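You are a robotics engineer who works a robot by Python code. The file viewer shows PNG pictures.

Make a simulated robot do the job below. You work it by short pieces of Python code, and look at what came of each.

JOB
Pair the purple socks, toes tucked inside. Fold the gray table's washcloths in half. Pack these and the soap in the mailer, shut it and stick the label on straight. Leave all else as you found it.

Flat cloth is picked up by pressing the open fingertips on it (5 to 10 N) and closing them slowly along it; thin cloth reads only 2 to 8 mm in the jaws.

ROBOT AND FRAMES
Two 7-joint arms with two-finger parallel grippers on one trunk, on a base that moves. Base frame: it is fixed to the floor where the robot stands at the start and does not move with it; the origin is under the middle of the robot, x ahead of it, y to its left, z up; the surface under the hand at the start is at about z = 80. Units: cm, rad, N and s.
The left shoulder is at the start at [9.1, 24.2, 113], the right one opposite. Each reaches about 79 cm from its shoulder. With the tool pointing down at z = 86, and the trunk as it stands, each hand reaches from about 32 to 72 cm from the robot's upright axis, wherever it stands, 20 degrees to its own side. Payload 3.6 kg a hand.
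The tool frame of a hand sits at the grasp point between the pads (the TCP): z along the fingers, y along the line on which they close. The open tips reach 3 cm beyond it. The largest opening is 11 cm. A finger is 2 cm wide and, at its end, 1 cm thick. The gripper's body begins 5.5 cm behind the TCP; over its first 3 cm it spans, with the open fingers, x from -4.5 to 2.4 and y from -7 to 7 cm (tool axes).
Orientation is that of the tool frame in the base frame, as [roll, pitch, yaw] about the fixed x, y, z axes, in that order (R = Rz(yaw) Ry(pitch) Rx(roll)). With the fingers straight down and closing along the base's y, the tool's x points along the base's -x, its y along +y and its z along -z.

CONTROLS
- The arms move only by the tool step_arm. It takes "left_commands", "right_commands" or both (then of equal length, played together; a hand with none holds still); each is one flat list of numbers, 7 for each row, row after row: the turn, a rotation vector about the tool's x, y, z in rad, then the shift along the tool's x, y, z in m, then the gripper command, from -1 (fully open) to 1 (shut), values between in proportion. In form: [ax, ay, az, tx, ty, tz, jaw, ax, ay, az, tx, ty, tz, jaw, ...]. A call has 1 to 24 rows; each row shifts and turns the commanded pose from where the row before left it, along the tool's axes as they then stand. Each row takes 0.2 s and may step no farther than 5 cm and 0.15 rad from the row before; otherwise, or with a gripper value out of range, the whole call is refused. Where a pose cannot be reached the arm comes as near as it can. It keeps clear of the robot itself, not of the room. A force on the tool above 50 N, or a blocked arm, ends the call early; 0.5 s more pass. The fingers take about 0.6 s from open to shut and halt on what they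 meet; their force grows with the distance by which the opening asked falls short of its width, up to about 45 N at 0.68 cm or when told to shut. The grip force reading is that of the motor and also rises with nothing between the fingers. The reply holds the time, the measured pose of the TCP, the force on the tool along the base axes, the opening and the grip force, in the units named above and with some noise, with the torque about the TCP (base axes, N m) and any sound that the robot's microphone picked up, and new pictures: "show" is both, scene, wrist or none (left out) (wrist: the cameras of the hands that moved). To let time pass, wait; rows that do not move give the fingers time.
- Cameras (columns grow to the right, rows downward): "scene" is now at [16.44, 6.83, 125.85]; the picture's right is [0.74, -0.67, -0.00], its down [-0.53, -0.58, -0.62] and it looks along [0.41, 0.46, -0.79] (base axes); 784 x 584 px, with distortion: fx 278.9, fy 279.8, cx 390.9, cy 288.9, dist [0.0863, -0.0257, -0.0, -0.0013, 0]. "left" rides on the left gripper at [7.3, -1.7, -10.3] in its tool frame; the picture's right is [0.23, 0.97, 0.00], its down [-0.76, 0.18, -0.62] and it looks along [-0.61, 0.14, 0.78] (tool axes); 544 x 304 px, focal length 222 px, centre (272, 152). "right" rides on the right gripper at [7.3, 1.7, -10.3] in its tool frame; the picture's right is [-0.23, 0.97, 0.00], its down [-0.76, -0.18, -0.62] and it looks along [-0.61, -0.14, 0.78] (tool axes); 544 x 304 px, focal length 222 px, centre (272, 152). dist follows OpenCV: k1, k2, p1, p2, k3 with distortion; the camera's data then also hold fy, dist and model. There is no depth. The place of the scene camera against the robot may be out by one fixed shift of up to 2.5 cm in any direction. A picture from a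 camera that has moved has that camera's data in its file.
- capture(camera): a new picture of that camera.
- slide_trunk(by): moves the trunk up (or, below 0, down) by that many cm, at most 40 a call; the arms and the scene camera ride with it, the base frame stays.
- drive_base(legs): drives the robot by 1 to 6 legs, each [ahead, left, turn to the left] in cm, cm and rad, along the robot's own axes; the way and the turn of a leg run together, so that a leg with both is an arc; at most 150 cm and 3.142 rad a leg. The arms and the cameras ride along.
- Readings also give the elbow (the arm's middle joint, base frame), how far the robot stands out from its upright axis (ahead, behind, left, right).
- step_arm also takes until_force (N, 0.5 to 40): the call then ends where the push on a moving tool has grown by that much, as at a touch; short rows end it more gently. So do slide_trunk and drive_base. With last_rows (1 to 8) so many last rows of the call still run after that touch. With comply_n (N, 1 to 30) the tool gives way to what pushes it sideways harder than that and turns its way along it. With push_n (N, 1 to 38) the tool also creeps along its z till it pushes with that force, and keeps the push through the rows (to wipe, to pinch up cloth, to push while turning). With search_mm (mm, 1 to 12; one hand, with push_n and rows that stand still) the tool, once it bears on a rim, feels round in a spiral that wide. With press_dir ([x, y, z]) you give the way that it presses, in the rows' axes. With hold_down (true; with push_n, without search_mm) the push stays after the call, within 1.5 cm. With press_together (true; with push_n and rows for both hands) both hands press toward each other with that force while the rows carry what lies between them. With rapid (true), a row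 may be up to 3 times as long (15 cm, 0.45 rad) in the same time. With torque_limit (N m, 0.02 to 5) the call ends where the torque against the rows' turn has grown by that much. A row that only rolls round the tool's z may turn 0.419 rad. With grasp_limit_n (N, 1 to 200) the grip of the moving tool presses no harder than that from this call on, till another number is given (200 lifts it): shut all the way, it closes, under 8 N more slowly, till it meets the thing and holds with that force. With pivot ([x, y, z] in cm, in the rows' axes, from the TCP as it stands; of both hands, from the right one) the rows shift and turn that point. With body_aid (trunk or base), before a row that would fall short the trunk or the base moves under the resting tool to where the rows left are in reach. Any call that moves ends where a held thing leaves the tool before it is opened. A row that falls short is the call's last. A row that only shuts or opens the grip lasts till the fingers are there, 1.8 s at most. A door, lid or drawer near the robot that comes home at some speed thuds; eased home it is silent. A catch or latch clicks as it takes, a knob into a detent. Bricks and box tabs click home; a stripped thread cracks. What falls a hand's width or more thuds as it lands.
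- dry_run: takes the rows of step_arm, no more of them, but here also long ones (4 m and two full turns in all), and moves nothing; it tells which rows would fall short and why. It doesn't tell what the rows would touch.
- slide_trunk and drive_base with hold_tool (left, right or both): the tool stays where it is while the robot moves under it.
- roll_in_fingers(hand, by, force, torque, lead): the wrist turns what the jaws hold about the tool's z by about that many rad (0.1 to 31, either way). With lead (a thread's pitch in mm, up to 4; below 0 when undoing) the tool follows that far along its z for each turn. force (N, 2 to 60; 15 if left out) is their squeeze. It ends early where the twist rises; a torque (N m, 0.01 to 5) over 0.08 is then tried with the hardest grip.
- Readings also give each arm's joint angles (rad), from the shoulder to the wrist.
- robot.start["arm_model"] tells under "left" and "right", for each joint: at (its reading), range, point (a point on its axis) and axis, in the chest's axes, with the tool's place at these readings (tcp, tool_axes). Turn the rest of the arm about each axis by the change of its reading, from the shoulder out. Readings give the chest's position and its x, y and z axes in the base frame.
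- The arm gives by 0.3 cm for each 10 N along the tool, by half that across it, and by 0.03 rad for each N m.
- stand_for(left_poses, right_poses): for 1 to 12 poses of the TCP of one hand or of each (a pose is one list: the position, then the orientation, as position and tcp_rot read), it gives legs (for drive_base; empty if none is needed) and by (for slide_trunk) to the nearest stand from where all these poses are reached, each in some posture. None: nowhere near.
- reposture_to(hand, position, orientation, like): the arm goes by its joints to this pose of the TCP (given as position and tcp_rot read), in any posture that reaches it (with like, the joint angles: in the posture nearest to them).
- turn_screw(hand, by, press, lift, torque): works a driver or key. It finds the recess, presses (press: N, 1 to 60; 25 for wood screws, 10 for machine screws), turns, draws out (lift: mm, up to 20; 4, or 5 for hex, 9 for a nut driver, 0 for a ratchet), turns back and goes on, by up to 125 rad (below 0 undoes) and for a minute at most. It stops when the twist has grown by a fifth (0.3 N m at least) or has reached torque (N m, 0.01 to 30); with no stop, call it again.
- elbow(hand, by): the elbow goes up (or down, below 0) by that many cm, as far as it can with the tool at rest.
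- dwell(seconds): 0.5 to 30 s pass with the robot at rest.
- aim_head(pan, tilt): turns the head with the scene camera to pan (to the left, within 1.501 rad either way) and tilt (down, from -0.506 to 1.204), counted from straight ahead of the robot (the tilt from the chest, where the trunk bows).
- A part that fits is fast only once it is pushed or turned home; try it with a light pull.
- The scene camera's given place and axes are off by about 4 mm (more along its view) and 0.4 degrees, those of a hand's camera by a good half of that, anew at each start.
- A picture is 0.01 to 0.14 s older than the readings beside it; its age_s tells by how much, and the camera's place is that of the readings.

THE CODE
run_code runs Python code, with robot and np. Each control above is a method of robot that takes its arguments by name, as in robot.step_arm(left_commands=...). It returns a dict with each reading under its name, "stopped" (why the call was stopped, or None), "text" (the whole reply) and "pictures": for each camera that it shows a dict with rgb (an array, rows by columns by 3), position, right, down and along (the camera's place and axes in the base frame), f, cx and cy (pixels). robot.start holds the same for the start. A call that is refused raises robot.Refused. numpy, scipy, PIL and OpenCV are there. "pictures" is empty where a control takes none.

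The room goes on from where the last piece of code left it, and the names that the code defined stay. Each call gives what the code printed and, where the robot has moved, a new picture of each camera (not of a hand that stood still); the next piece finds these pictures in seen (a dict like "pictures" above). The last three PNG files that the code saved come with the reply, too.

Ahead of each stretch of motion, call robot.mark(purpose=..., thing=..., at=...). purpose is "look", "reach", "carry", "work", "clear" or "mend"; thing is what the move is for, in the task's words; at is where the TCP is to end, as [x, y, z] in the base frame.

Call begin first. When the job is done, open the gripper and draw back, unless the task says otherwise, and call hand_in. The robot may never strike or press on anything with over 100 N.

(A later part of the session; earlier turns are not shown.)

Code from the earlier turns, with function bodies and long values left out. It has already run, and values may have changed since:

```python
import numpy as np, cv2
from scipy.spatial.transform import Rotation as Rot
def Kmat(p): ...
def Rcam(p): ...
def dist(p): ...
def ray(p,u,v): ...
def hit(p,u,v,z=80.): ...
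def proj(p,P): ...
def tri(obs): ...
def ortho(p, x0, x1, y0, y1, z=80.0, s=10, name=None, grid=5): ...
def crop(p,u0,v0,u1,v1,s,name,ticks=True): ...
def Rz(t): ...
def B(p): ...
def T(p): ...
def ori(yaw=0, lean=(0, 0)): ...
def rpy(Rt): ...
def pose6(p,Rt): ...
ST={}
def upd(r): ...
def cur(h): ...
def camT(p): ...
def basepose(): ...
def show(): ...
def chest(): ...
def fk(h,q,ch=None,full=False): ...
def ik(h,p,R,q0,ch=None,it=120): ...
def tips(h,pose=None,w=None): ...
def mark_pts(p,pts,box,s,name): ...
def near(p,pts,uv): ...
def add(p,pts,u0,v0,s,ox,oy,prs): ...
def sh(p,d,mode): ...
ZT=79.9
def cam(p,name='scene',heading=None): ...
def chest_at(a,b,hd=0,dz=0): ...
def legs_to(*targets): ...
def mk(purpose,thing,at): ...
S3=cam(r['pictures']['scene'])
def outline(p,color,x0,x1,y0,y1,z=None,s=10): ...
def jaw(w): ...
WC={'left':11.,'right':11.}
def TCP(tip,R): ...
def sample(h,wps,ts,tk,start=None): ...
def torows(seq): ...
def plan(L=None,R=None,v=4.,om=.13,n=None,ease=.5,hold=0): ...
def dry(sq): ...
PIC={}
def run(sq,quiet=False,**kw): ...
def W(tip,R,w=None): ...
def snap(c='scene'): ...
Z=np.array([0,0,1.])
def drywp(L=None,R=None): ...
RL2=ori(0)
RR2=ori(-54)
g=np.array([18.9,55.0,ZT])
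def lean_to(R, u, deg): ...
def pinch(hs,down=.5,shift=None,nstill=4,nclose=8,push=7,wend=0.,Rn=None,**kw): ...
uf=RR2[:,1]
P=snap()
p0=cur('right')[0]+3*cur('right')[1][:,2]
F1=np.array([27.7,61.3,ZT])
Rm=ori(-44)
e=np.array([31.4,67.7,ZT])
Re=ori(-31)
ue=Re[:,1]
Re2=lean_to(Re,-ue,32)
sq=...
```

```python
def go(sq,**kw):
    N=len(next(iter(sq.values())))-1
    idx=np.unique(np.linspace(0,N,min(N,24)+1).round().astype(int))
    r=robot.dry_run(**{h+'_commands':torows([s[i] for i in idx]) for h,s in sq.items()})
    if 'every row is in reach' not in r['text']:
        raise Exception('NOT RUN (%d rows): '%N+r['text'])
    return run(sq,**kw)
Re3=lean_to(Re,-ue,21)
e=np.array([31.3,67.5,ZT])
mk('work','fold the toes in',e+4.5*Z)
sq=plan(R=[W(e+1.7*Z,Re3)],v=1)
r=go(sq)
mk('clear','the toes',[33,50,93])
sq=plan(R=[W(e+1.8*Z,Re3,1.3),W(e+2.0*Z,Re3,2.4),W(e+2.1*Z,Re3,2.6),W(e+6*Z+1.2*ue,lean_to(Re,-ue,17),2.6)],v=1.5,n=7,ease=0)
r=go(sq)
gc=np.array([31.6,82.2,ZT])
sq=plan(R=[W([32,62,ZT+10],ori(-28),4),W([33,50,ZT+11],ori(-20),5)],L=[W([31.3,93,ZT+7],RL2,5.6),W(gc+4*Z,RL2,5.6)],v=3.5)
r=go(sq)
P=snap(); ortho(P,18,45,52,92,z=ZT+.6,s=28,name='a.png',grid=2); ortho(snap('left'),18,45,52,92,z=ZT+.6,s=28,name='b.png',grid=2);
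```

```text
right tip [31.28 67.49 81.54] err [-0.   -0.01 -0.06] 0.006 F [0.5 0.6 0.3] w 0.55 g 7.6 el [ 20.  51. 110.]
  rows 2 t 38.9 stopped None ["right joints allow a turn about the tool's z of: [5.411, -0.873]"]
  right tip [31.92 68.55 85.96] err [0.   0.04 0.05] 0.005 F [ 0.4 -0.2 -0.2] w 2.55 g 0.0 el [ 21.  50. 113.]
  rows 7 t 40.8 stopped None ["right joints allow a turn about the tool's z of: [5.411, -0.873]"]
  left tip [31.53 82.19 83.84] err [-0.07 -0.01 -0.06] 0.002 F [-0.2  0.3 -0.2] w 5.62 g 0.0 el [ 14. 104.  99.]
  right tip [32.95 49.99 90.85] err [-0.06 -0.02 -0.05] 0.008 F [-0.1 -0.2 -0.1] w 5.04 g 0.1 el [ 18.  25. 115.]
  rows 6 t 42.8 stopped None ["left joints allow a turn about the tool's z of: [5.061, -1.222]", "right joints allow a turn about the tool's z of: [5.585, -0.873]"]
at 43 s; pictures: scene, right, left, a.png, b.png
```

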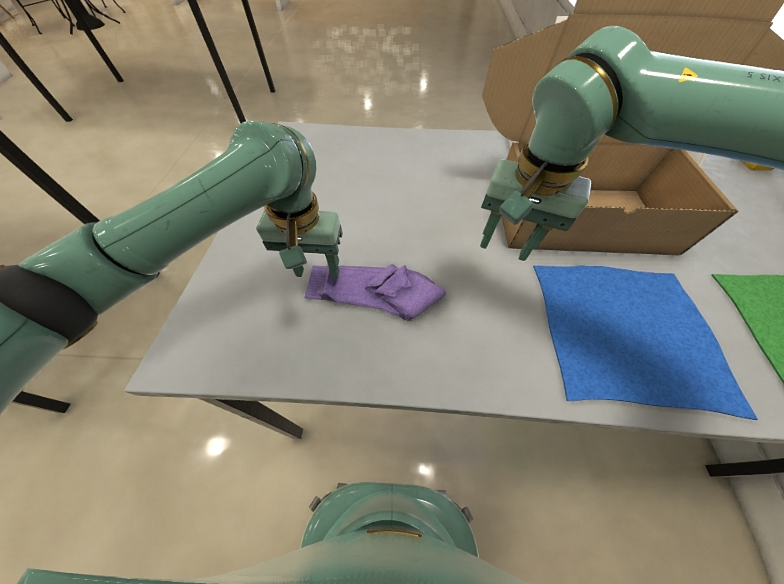

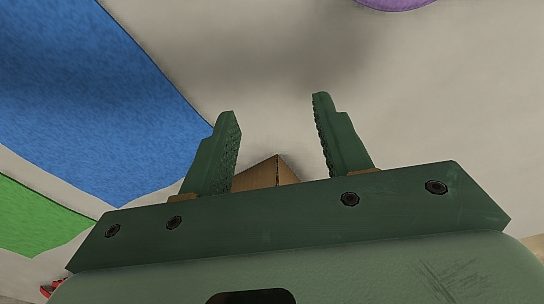

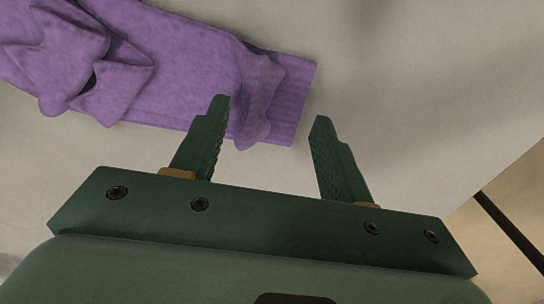

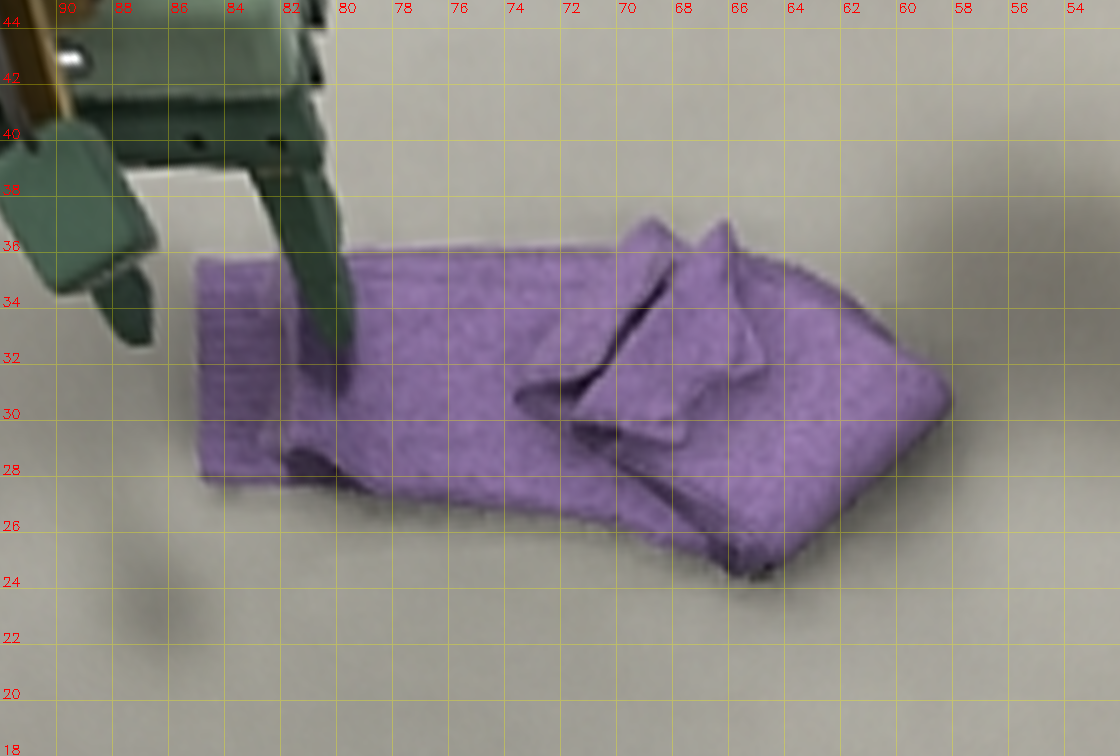

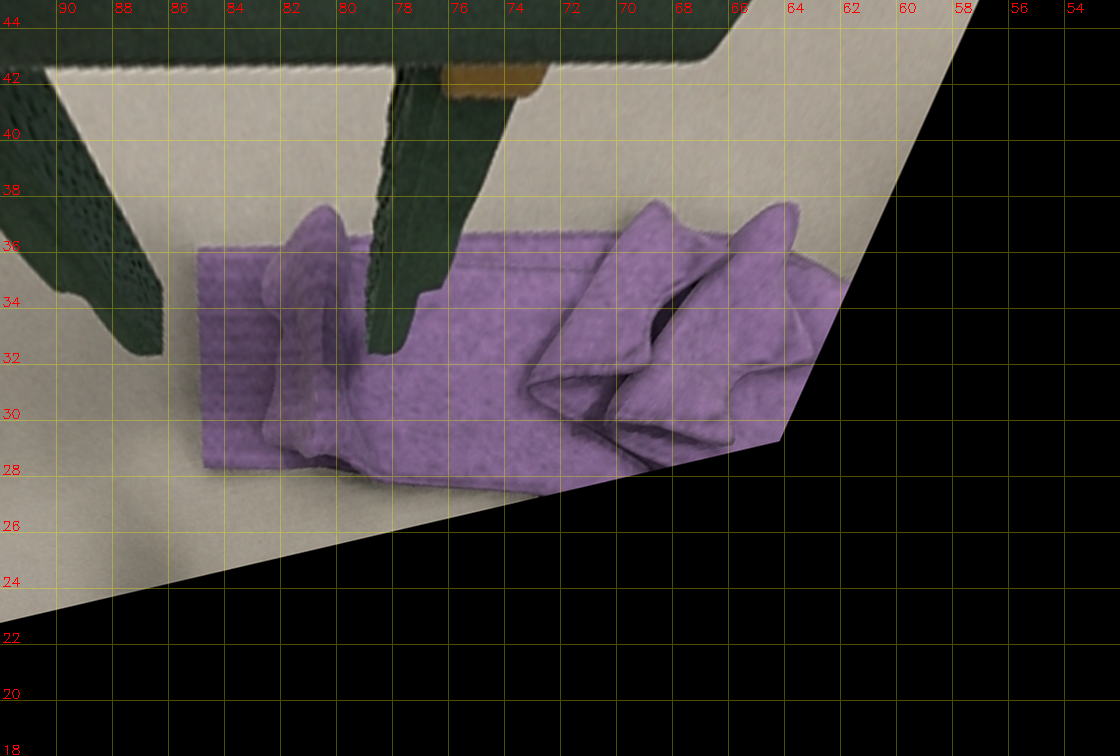

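```python
gc=np.array([32.0,82.05,ZT]); uc=np.array([0,-1.,0])
mk('reach','the cuffs of both socks',gc+3*Z)
Rc=lean_to(RL2,uc,2)
r=go(plan(L=[W(gc+1.2*Z,Rc,5.2)],v=1.5))
r=pinch(['left'],down=.6,shift={'left':1.7*uc},nclose=10)
crop(snap('left'),60,0,420,200,3,'b.png')
p0=cur('left')[0]+3*cur('left')[1][:,2]; p0[2]=ZT
if ST['left_gripper_width']>.3:
    mk('work','fold the cuffs over the toes',[31.7,73,91])
    sq=plan(L=[W(p0+.5*uc+3*Z,RL2),W(p0+3*uc+6.2*Z,lean_to(RL2,-uc,4)),W([31.7,73,ZT+8],lean_to(RL2,-uc,12))],v=1.6)
    r=go(sq)
crop(snap(),290,220,500,360,5,'a.png')
```

```text
left tip [32.05 82.11 81.15] err [0.04 0.05 0.05] 0.005 F [-0.4  0.4  0.3] w 5.3 g 0.0 el [ 13. 104.  97.]
  rows 2 t 43.7 stopped None ["left joints allow a turn about the tool's z of: [4.887, -1.396]"]
  left tip [32.07 80.44 80.17] err [ 0.03  0.03 -0.38] 0.002 F [-0.4  1.8  5.7] w 0.7 g 18.8 el [ 13. 102.  97.]
  rows 17 t 47.2 stopped None ["left joints allow a turn about the tool's z of: [4.887, -1.222]"]
  left tip [31.63 72.89 87.59] err [-0.09 -0.12 -0.31] 0.006 F [-0.4  0.1  0.1] w 0.68 g 18.3 el [ 20.  95. 106.]
  rows 8 t 49.3 stopped None ["left joints allow a turn about the tool's z of: [5.411, -1.571]"]
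at 49 s; pictures: scene, left, b.png, a.png
```

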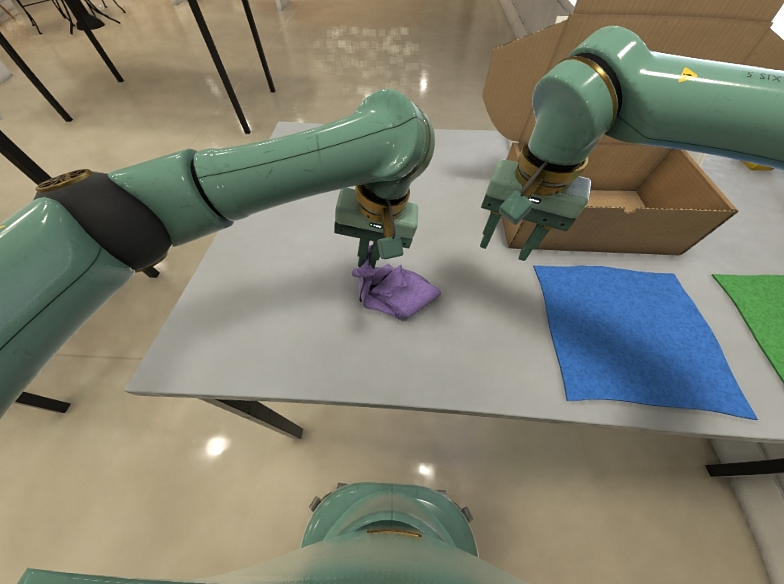

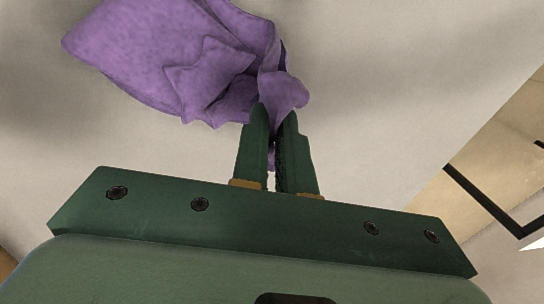

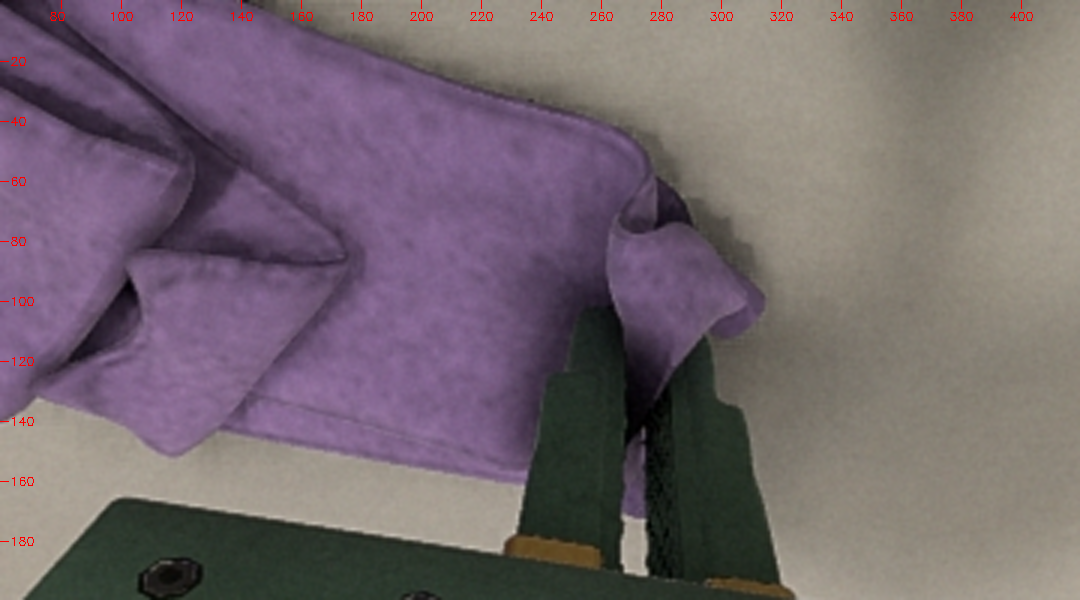

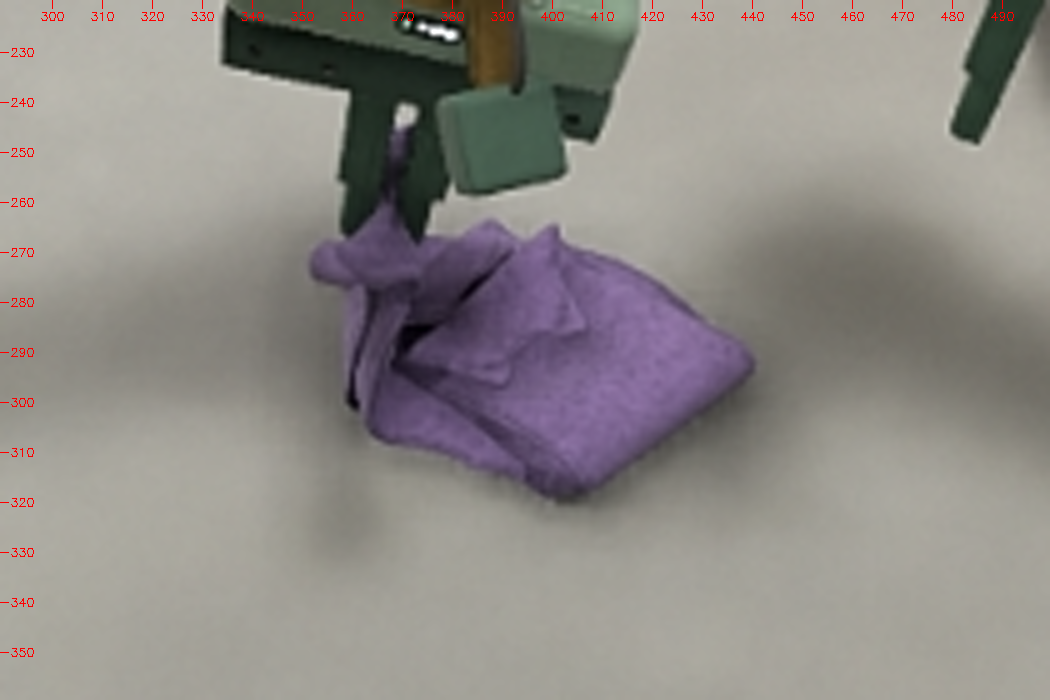

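```python
e=np.array([31.0,65.2,ZT]); Rk=ori(-6); uk=-Rk[:,1]
mk('work','fold the cuffs over the toes',e+6*Z)
sq=plan(L=[W([31.6,70,ZT+7.6],lean_to(RL2,-uc,16)),W([31.3,66.8,ZT+5.6],lean_to(ori(-4),-uk,23)),W(e+3.2*Z,lean_to(Rk,-uk,26))],
        R=[W([32,45,ZT+11],ori(-28),4.5),W([31,40,ZT+11],ori(-37),4),W([30,36,ZT+11],ori(-45),3.5)],v=1.6)
r=go(sq)
crop(snap(),320,220,500,360,6,'a.png'); crop(snap('left'),120,0,420,200,4,'b.png')
```

```text
left tip [30.94 65.19 83.09] err [-0.05  0.   -0.01] 0.006 F [-0.4  0.2  0.5] w 0.68 g 17.9 el [ 20.  83. 106.]
  right tip [30.   35.89 90.91] err [ 0.01 -0.11  0.01] 0.003 F [ 0.2  0.  -0.3] w 3.64 g 0.0 el [  9.  16. 115.]
  rows 9 t 51.6 stopped None ["left joints allow a turn about the tool's z of: [5.236, -1.396]", "right joints allow a turn about the tool's z of: [5.585, -0.873]"]
at 52 s; pictures: scene, right, left, a.png, b.png
```

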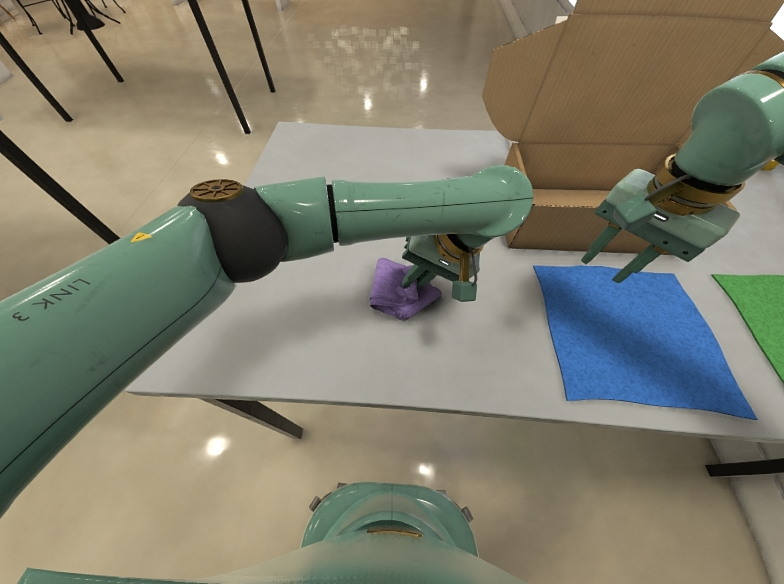

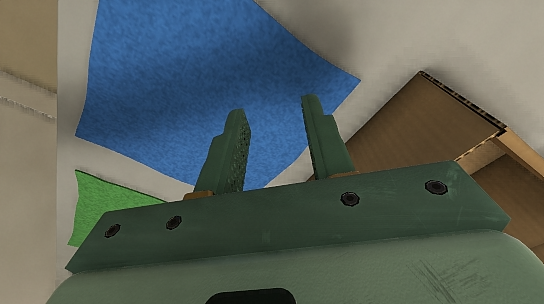

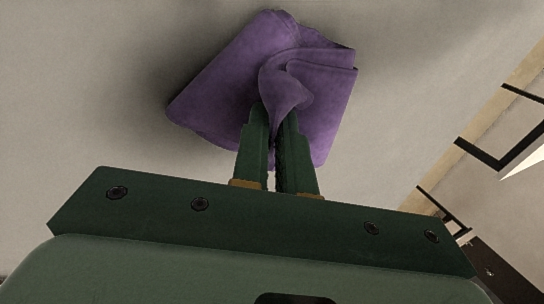

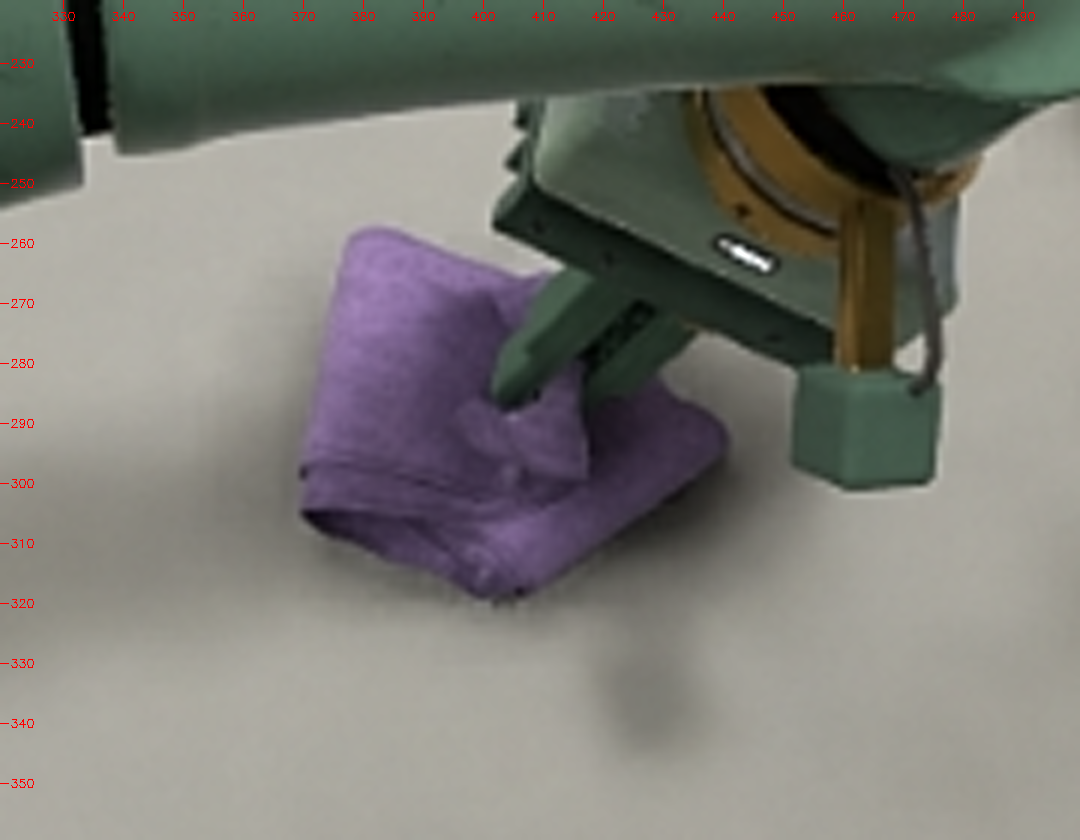

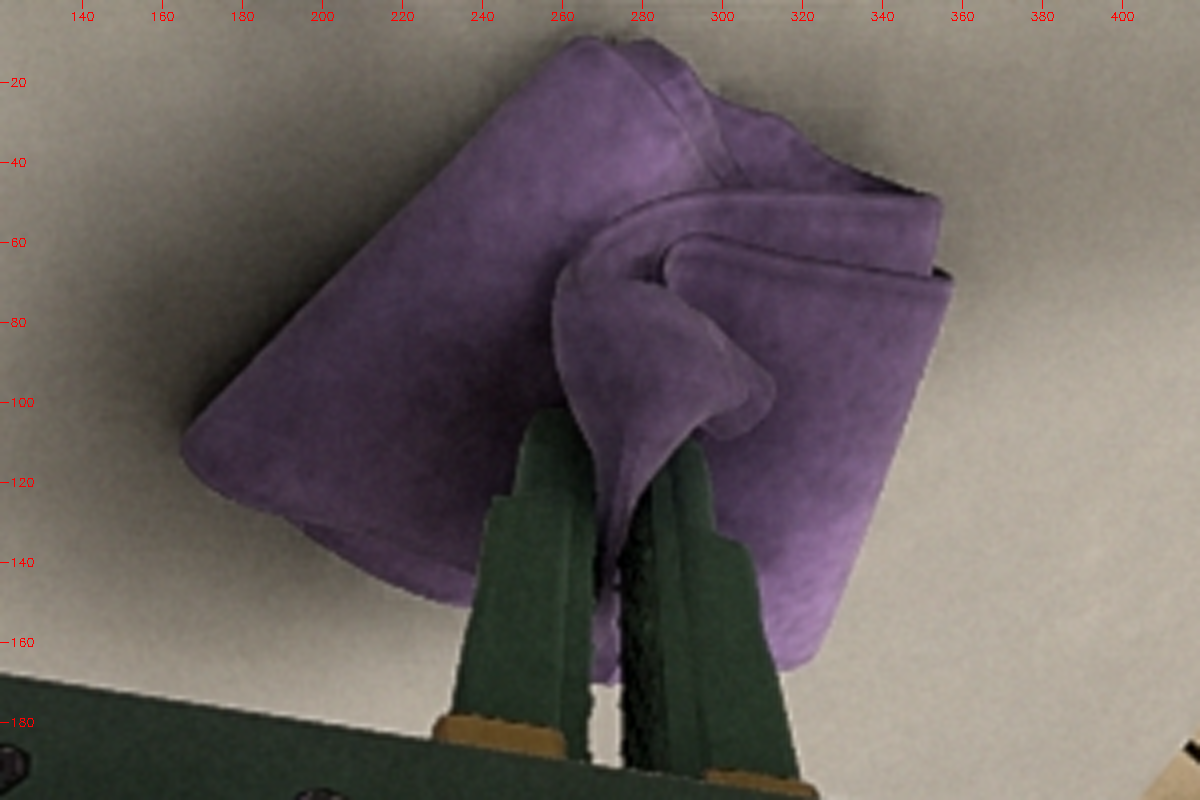

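```python
mk('clear','the paired socks',e+5*uk+14*Z)
Rk2=lean_to(Rk,-uk,20)
sq=plan(L=[W(e+.3*uk+2.9*Z,lean_to(Rk,-uk,24),1.4),W(e+1.3*uk+2.8*Z,Rk2,3.2),W(e+2.6*uk+2.7*Z,lean_to(Rk,-uk,14),3.6),W(e+5.2*uk+3.0*Z,lean_to(Rk,-uk,8),3.6),W(e+6.2*uk+6*Z,lean_to(ori(-12),-uk,4),3.6),W([29,60,ZT+13],ori(-32),3.6)],v=1.5,ease=0.2)
r=go(sq)
crop(snap(),320,220,500,360,6,'a.png'); crop(snap('left'),200,0,544,200,3,'b.png')
```

```text
left tip [28.98 59.94 92.97] err [-0.02 -0.06  0.07] 0.003 F [0.1 0.1 0.2] w 3.56 g 0.1 el [ 21.  87. 107.]
  rows 11 t 54.3 stopped None ["left joints allow a turn about the tool's z of: [4.887, -2.094]"]
at 54 s; pictures: scene, left, a.png, b.png
```

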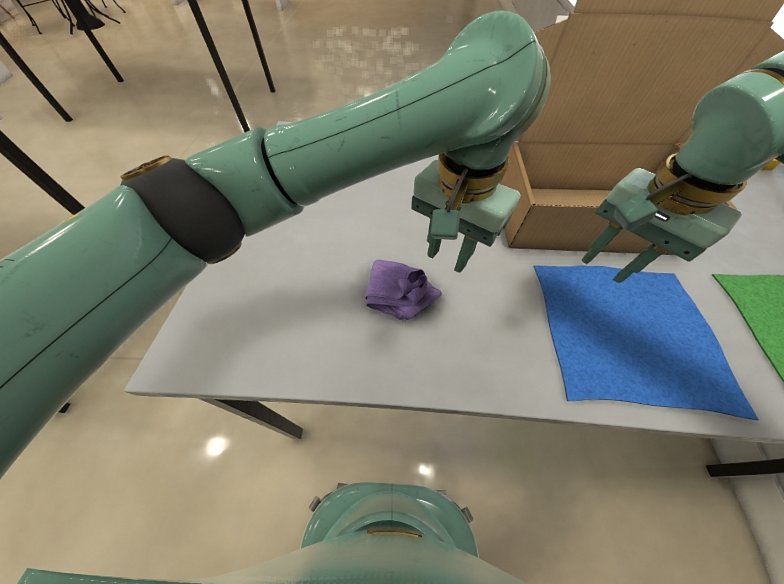

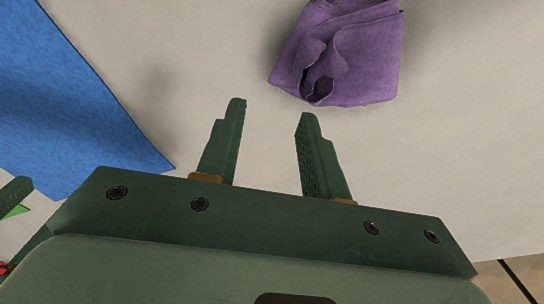

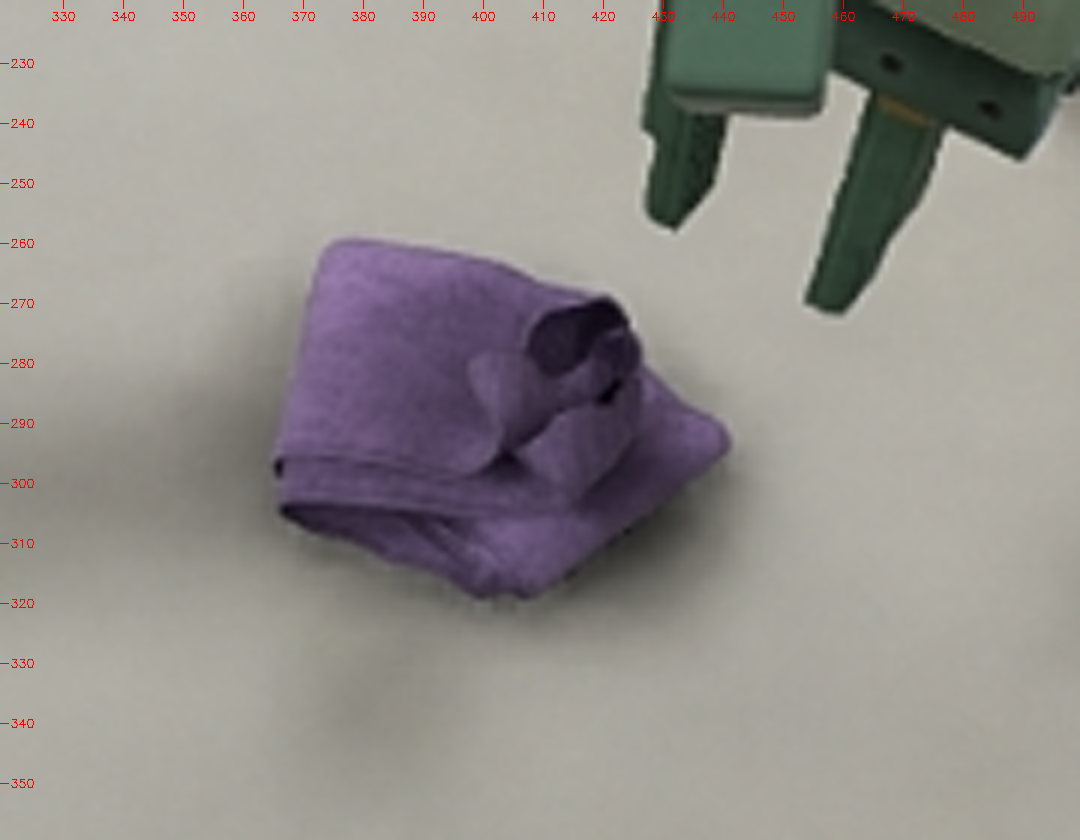

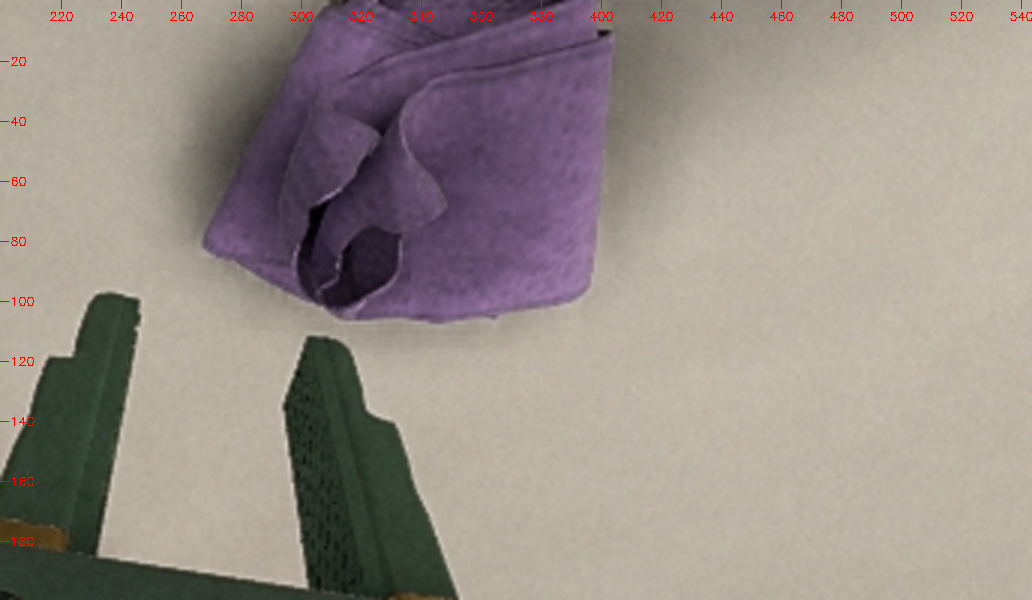

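```python
P=PIC['scene'];Q=PIC['left']
for n,a,b in[('cuff corner',(397.5,279.5),(348,68)),('cuff2 corner',(405,293),(326,44)),('flap side',(399,298),(341,26)),('fold top near',(365.5,295.5),(403,12.5)),('fold far',(374,260),(396,96)),('toe fold tip',(441,293),(267,80)),('rim',(420,269),(310,101))]:
    X,e_=tri([(P,*a),(Q,*b)]); print(n,X.round(1),np.round(e_,2))
for o in outline(S3,'blue',5,50,5,50,z=ZT+.15): print(round(o['area']),o['poly'].round(1).tolist())
for o in outline(P,'blue',5,50,5,50,z=ZT+.15): print(round(o['area']),o['poly'].round(1).tolist())
```

```text
cuff corner [31.7 67.3 82.6] [0.05 0.05]
cuff2 corner [28.7 65.7 82.5] [0.07 0.07]
flap side [27.4 67.  83.1] [0.19 0.19]
fold top near [28.6 73.2 81.2] [0.1 0.1]
fold far [37.2 72.4 81.6] [0.17 0.17]
toe fold tip [31.3 58.5 79.3] [0.09 0.09]
rim [33.9 62.9 83.2] [0.19 0.19]
657 [[38.2, 14.2], [39.4, 26.6], [38.8, 39.8], [31.4, 39.4], [12.8, 40.6], [13.6, 33.4], [12.6, 16.5], [15.5, 14.8], [24.2, 13.8]]
653 [[38.2, 14.2], [38.4, 21.2], [35.6, 25.0], [36.4, 25.6], [39.0, 23.6], [39.4, 27.0], [38.8, 39.6], [30.6, 39.4], [12.8, 40.6], [13.5, 32.4], [13.2, 22.0], [12.4, 15.0], [26.0, 13.8]]
at 54 s; pictures: none, as the robot has not moved
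```

```python
Rs=ori(-90)
mk('work','smooth the cuffs of the paired socks',[30.3,60,85])
sq=plan(L=[W([30.5,67,ZT+9.5],ori(-62),2.4),W([31.6,71,ZT+4.6],Rs,2.2),W([31.5,69,ZT+2.6],Rs,2.2)],v=3)
r=go(sq)
sq=plan(L=[W([31.2,65.5,ZT+2.2],Rs),W([30.6,61.8,ZT+1.9],Rs),W([30.2,59.3,ZT+2.6],Rs),W([29,57,ZT+7],Rs,3.0),W([27,56,ZT+11],Rs,3.2)],v=1.3,ease=.2)
r=go(sq)
crop(snap(),320,220,500,360,6,'a.png'); crop(snap('left'),130,0,474,200,3,'b.png')
```

```text
left tip [31.47 69.08 82.4 ] err [-0.03  0.07 -0.1 ] 0.004 F [-0.1  0.3  0.7] w 2.05 g 0.2 el [17. 93. 98.]
  rows 10 t 56.9 stopped None ["left joints allow a turn about the tool's z of: [3.665, -2.793]"]
  left tip [27.01 55.94 91.03] err [ 0.01 -0.06  0.13] 0.002 F [-0.1 -0.1  0.1] w 3.07 g 0.0 el [ 19.  83. 105.]
  rows 16 t 61.2 stopped None ["left joints allow a turn about the tool's z of: [4.014, -3.142]"]
at 61 s; pictures: scene, left, a.png, b.png
```

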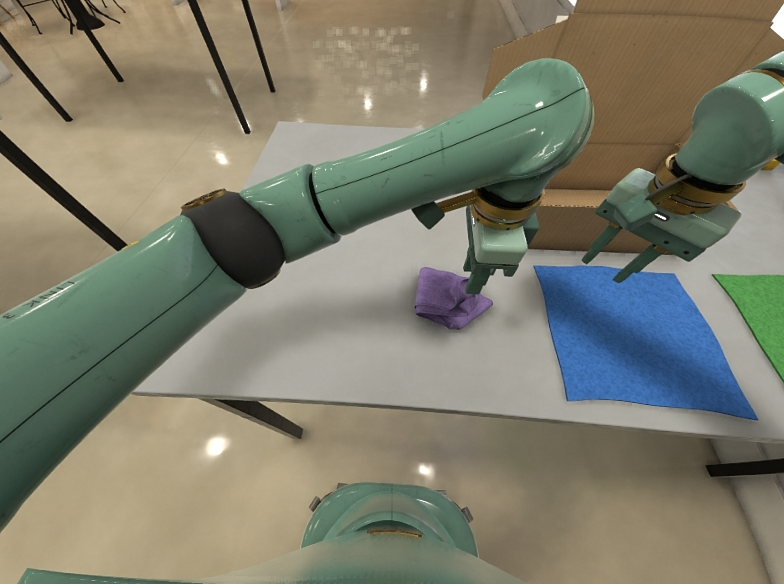

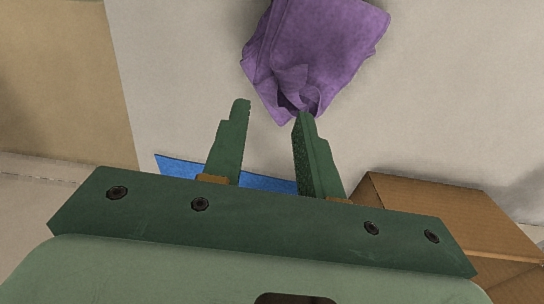

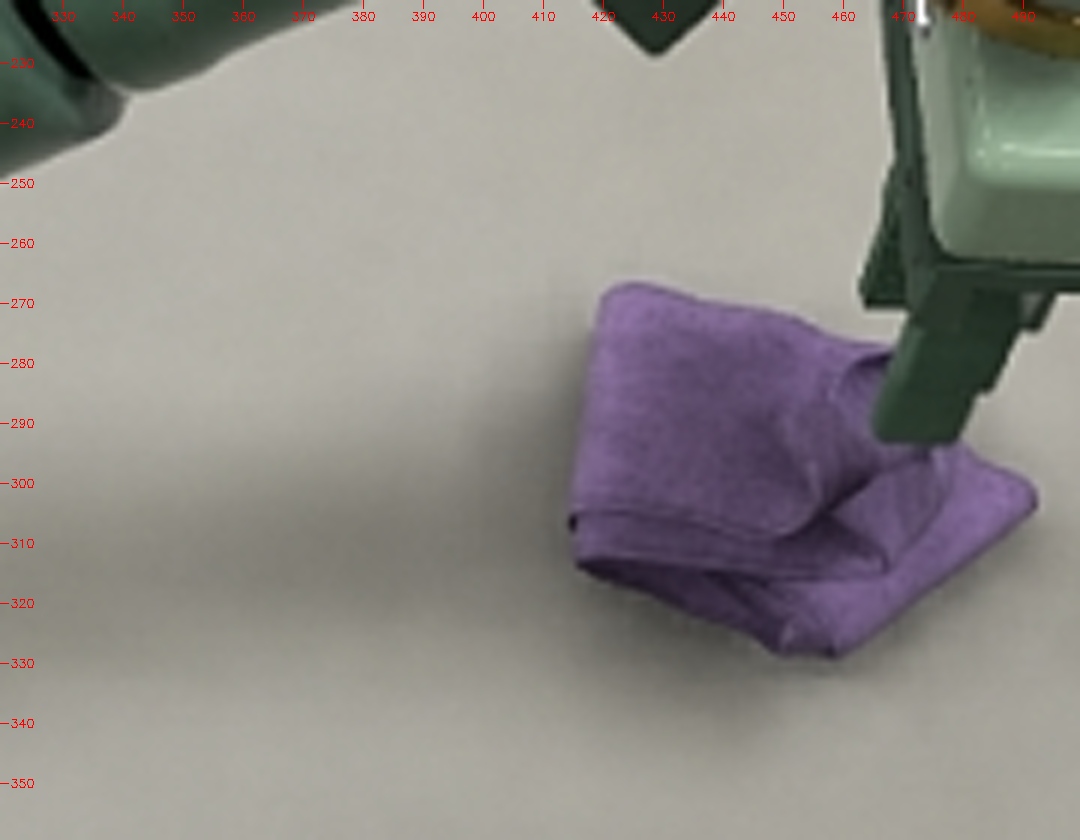

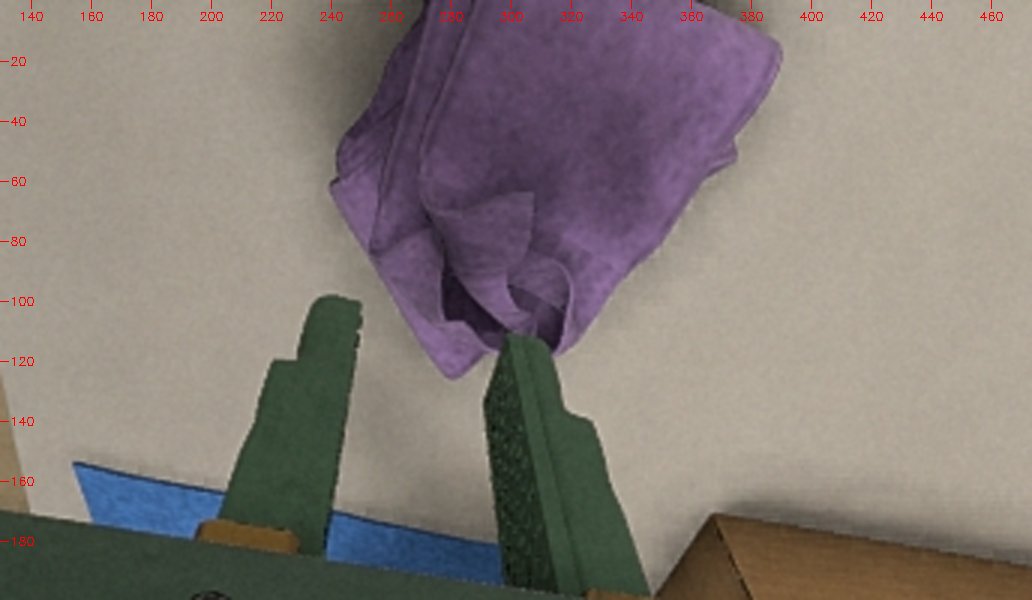

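```python
mk('reach','the blue washcloth',[27,37,94])
r=upd(robot.drive_base(legs=legs_to((-18.5,46,0)),hold_tool='both')); print(r['stopped'])
r=upd(robot.drive_base(legs=legs_to((-18.5,27,0)))); show()
P=snap(); ortho(P,5,55,-25,70,z=ZT+.15,s=14,name='o0.png')
for c in('blue','green'):
    for o in outline(P,c,5,50,-25,50,z=ZT+.15): print(c,round(o['area']),o['poly'].round(1).tolist())
```

```text
None
left p [27.08 37.75 94.01] z [-0.  0. -1.] y [ 1.    0.01 -0.  ] F [-0.3  0.2  0. ] w 3.07 g 0.0 q [ 1.43  0.47 -1.17  1.92  2.3  -2.44  0.72] el [ 18.  64. 104.]
right p [30.27 17.82 93.93] z [-0. -0. -1.] y [ 0.7   0.71 -0.  ] F [0.2 0.5 0. ] w 3.64 g 0.3 q [ 1.83  0.51 -1.64  1.8  -2.12  1.85 -1.65] el [ 20.  -9. 114.]
base [-1.8430e+01  2.7139e+01  1.1000e-02] chest [-11.2  27.6 113.3] clock 67.3 stopped None
blue 663 [[39.0, 39.8], [32.4, 39.2], [13.2, 40.4], [13.8, 32.4], [13.4, 20.4], [12.5, 14.6], [27.8, 13.5], [38.6, 14.0], [38.6, 19.6], [39.6, 25.8]]
green 651 [[38.6, 6.8], [31.8, 6.2], [13.2, 7.4], [13.8, 1.0], [13.4, -12.1], [12.5, -18.0], [25.0, -19.2], [38.4, -19.0], [38.4, -13.2], [39.4, -6.5]]
at 67 s; pictures: scene, right, left, o0.png
```

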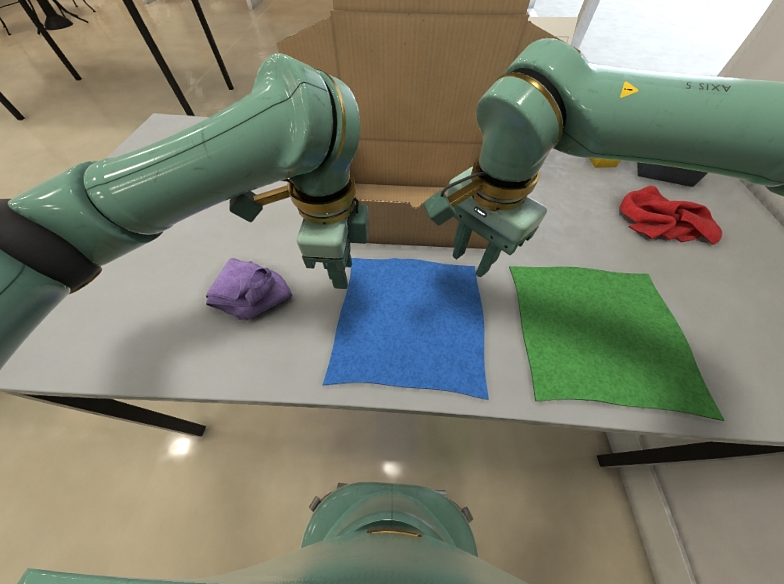

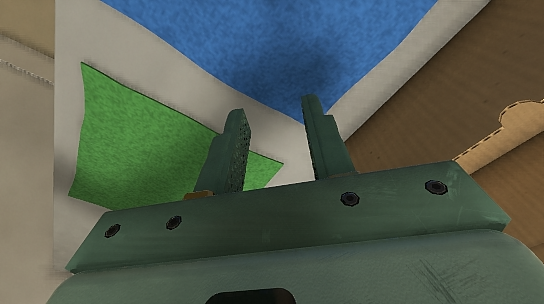

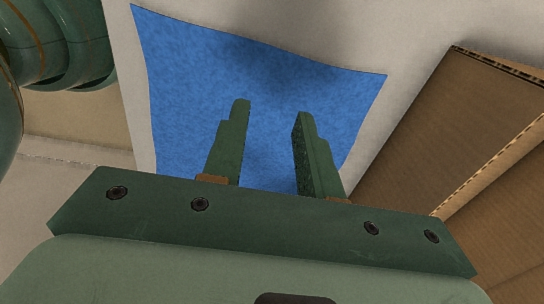

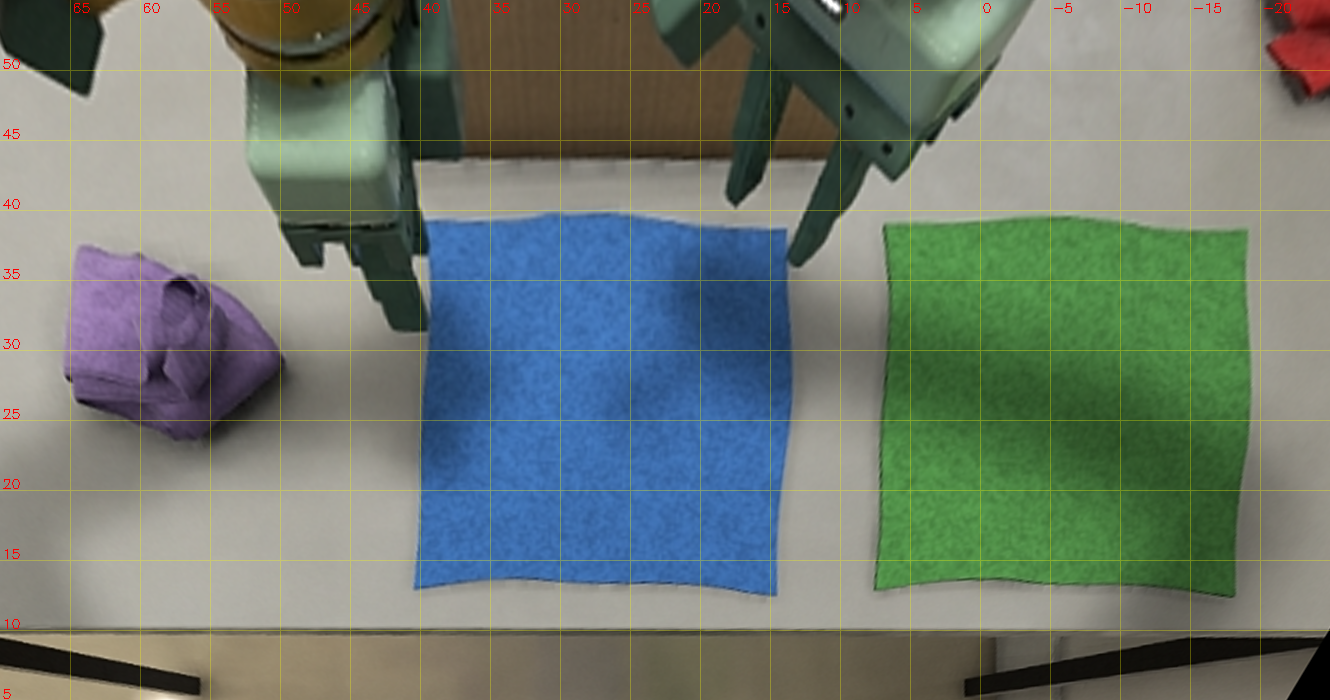

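```python
bl=np.array([26.15,37.2,ZT]); br=np.array([25.8,16.0,ZT]); Rs=ori(-90)
mk('reach','the blue washcloth',bl+4.2*Z)
sq=plan(L=[W(bl+5*Z,Rs,3.2),W(bl+1.1*Z,Rs,3.2)],R=[W(br+[.6,.2,5],ori(-80),3.2),W(br+1.1*Z,Rs,3.2)],v=3)
r=go(sq)
for h in('left','right'):
    Q=snap(h)
    for o in outline(Q,'blue',5,50,5,50,z=ZT+.15): print(h,round(o['area']),o['poly'].round(1).tolist())
```

```text
left tip [26.19 37.23 81.03] err [0.04 0.02 0.03] 0.007 F [-0.2  0.2  0.1] w 3.07 g 0.1 el [14. 63. 96.]
  right tip [25.8  15.94 81.  ] err [-0.   -0.05  0.  ] 0.003 F [-0.1  0.   0.2] w 3.35 g 0.0 el [ 18. -12. 106.]
  rows 7 t 69.2 stopped None ["left joints allow a turn about the tool's z of: [3.665, -2.618]", "right joints allow a turn about the tool's z of: [4.014, -2.443]"]
left 225 [[40.0, 29.0], [39.4, 39.6], [31.4, 39.0], [13.0, 40.0], [14.0, 34.4], [13.8, 28.6], [20.6, 28.6], [21.6, 29.8], [22.6, 35.4], [23.6, 37.6], [24.6, 37.2], [24.8, 28.8], [30.4, 28.8], [28.0, 35.2], [28.0, 37.4], [28.6, 37.6], [31.2, 35.4], [35.6, 29.4], [37.0, 28.8]]
right 212 [[38.8, 19.6], [13.5, 25.4], [13.5, 20.2], [12.8, 14.2], [20.4, 14.0], [23.0, 16.5], [23.8, 16.6], [23.6, 13.5], [27.4, 13.2], [27.6, 16.5], [28.4, 16.6], [30.0, 13.4], [38.8, 13.6]]
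at 69 s; pictures: scene, right, left
```

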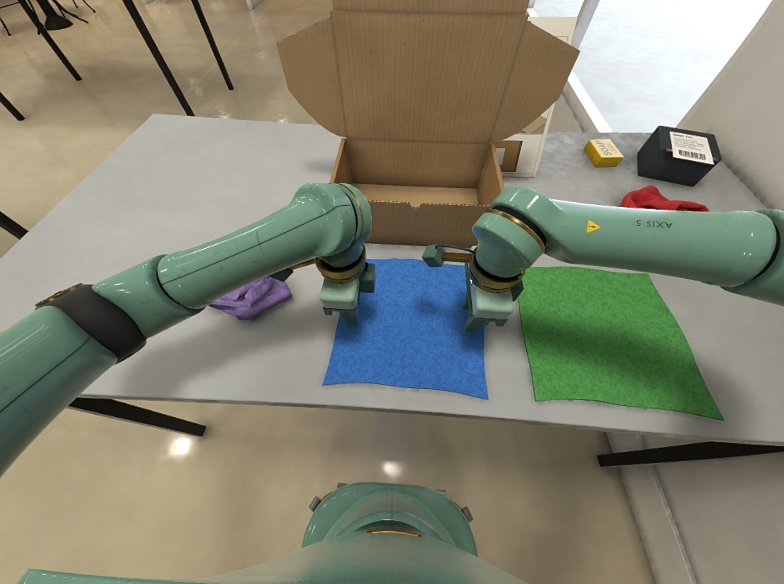

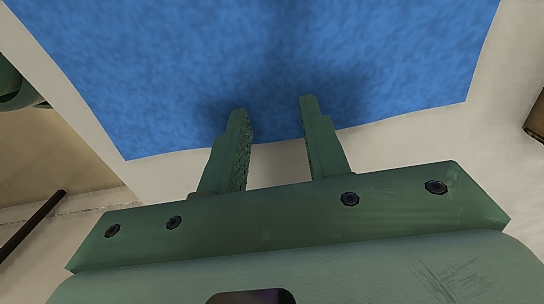

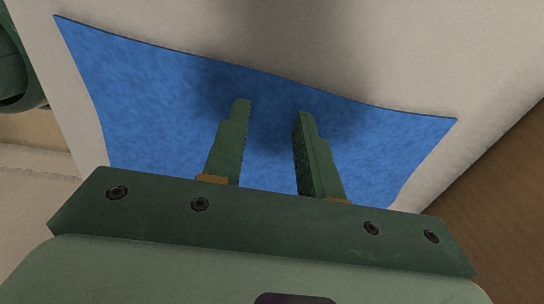

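```python
mk('reach','the blue washcloth',bl+3*Z)
r=pinch(['left','right'],down=.7,nclose=7)
if min(ST['left_gripper_width'],ST['right_gripper_width'])>.12:
    mk('work','fold the blue washcloth in half',[36,37.2,ZT+16.6])
    A=np.array([1.,0,0])
    def both(pts,pl,pr,Rl=None,Rr=None):
        L=[];R=[]
        for p in pts:
            da,dz=p[0],p[1]; ln=p[2] if len(p)>2 else 0; w=p[3] if len(p)>3 else None
            L.append(W(pl+da*A+dz*Z,lean_to(Rs if Rl is None else Rl,A,ln),w)); R.append(W(pr+da*A+dz*Z,lean_to(Rs if Rr is None else Rr,A,ln),w))
        return dict(L=L,R=R)
    br2=br+[.2,0,0]
    r=go(plan(**both([(.6,3),(4,9),(9.6,13.6)],bl,br2),v=1.8))
    crop(snap(),280,150,540,400,4,'a.png')
```

```text
left tip [26.13 37.16 80.06] err [-0.06 -0.06 -0.27] 0.004 F [-1.1  0.6  7.1] w 0.0 g 34.8 el [14. 62. 95.]
  right tip [25.77 15.98 79.98] err [-0.03  0.04 -0.32] 0.005 F [-0.2 -0.5  5.6] w 0.34 g 44.9 el [ 18. -11. 106.]
  rows 14 t 72.7 stopped None ["left joints allow a turn about the tool's z of: [3.665, -2.618]", "right joints allow a turn about the tool's z of: [4.014, -2.618]"]
at 73 s; pictures: scene, right, left
```

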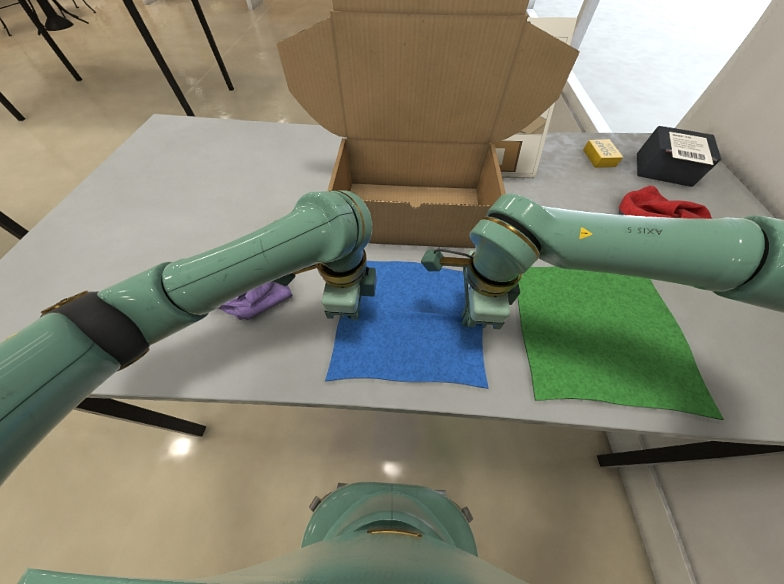

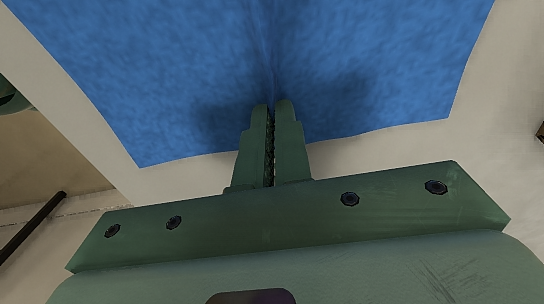

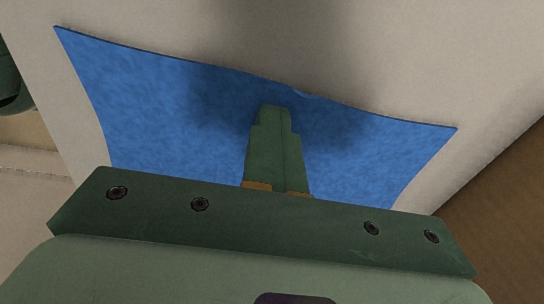

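```python
crop(snap('left'),170,40,390,180,5,'a.png'); crop(snap('right'),170,0,390,180,5,'b.png'); crop(snap(),320,250,500,400,6,'c.png')
for h in('left','right','scene'):
    for o in outline(PIC[h],'blue',5,50,5,50,z=ZT+.15): print(h,round(o['area']),o['poly'].round(1).tolist())
```

```text
left 199 [[39.4, 30.0], [39.0, 39.2], [31.6, 38.8], [25.0, 39.6], [13.6, 39.6], [14.6, 34.2], [14.6, 29.6], [24.8, 29.6], [25.0, 37.6], [25.8, 38.0], [27.0, 38.0], [28.4, 36.0], [31.8, 29.8]]
right 190 [[37.8, 19.8], [14.5, 25.4], [14.8, 19.6], [14.4, 14.0], [22.6, 14.0], [24.8, 17.2], [25.6, 17.0], [25.6, 16.0], [27.0, 17.2], [27.6, 13.4], [37.2, 13.4]]
scene 521 [[38.6, 36.0], [36.4, 36.2], [36.8, 34.8], [36.0, 34.2], [30.4, 34.0], [29.8, 36.6], [24.8, 36.4], [25.4, 39.0], [24.8, 39.6], [13.6, 40.0], [14.5, 33.8], [14.2, 14.5], [21.8, 14.4], [25.0, 13.6], [25.2, 14.5], [24.6, 15.5], [25.0, 17.4], [30.2, 16.2], [37.0, 16.2], [37.6, 20.6], [37.0, 21.4], [37.2, 23.0], [38.8, 24.6]]
at 73 s; pictures: a.png, b.png, c.png
```

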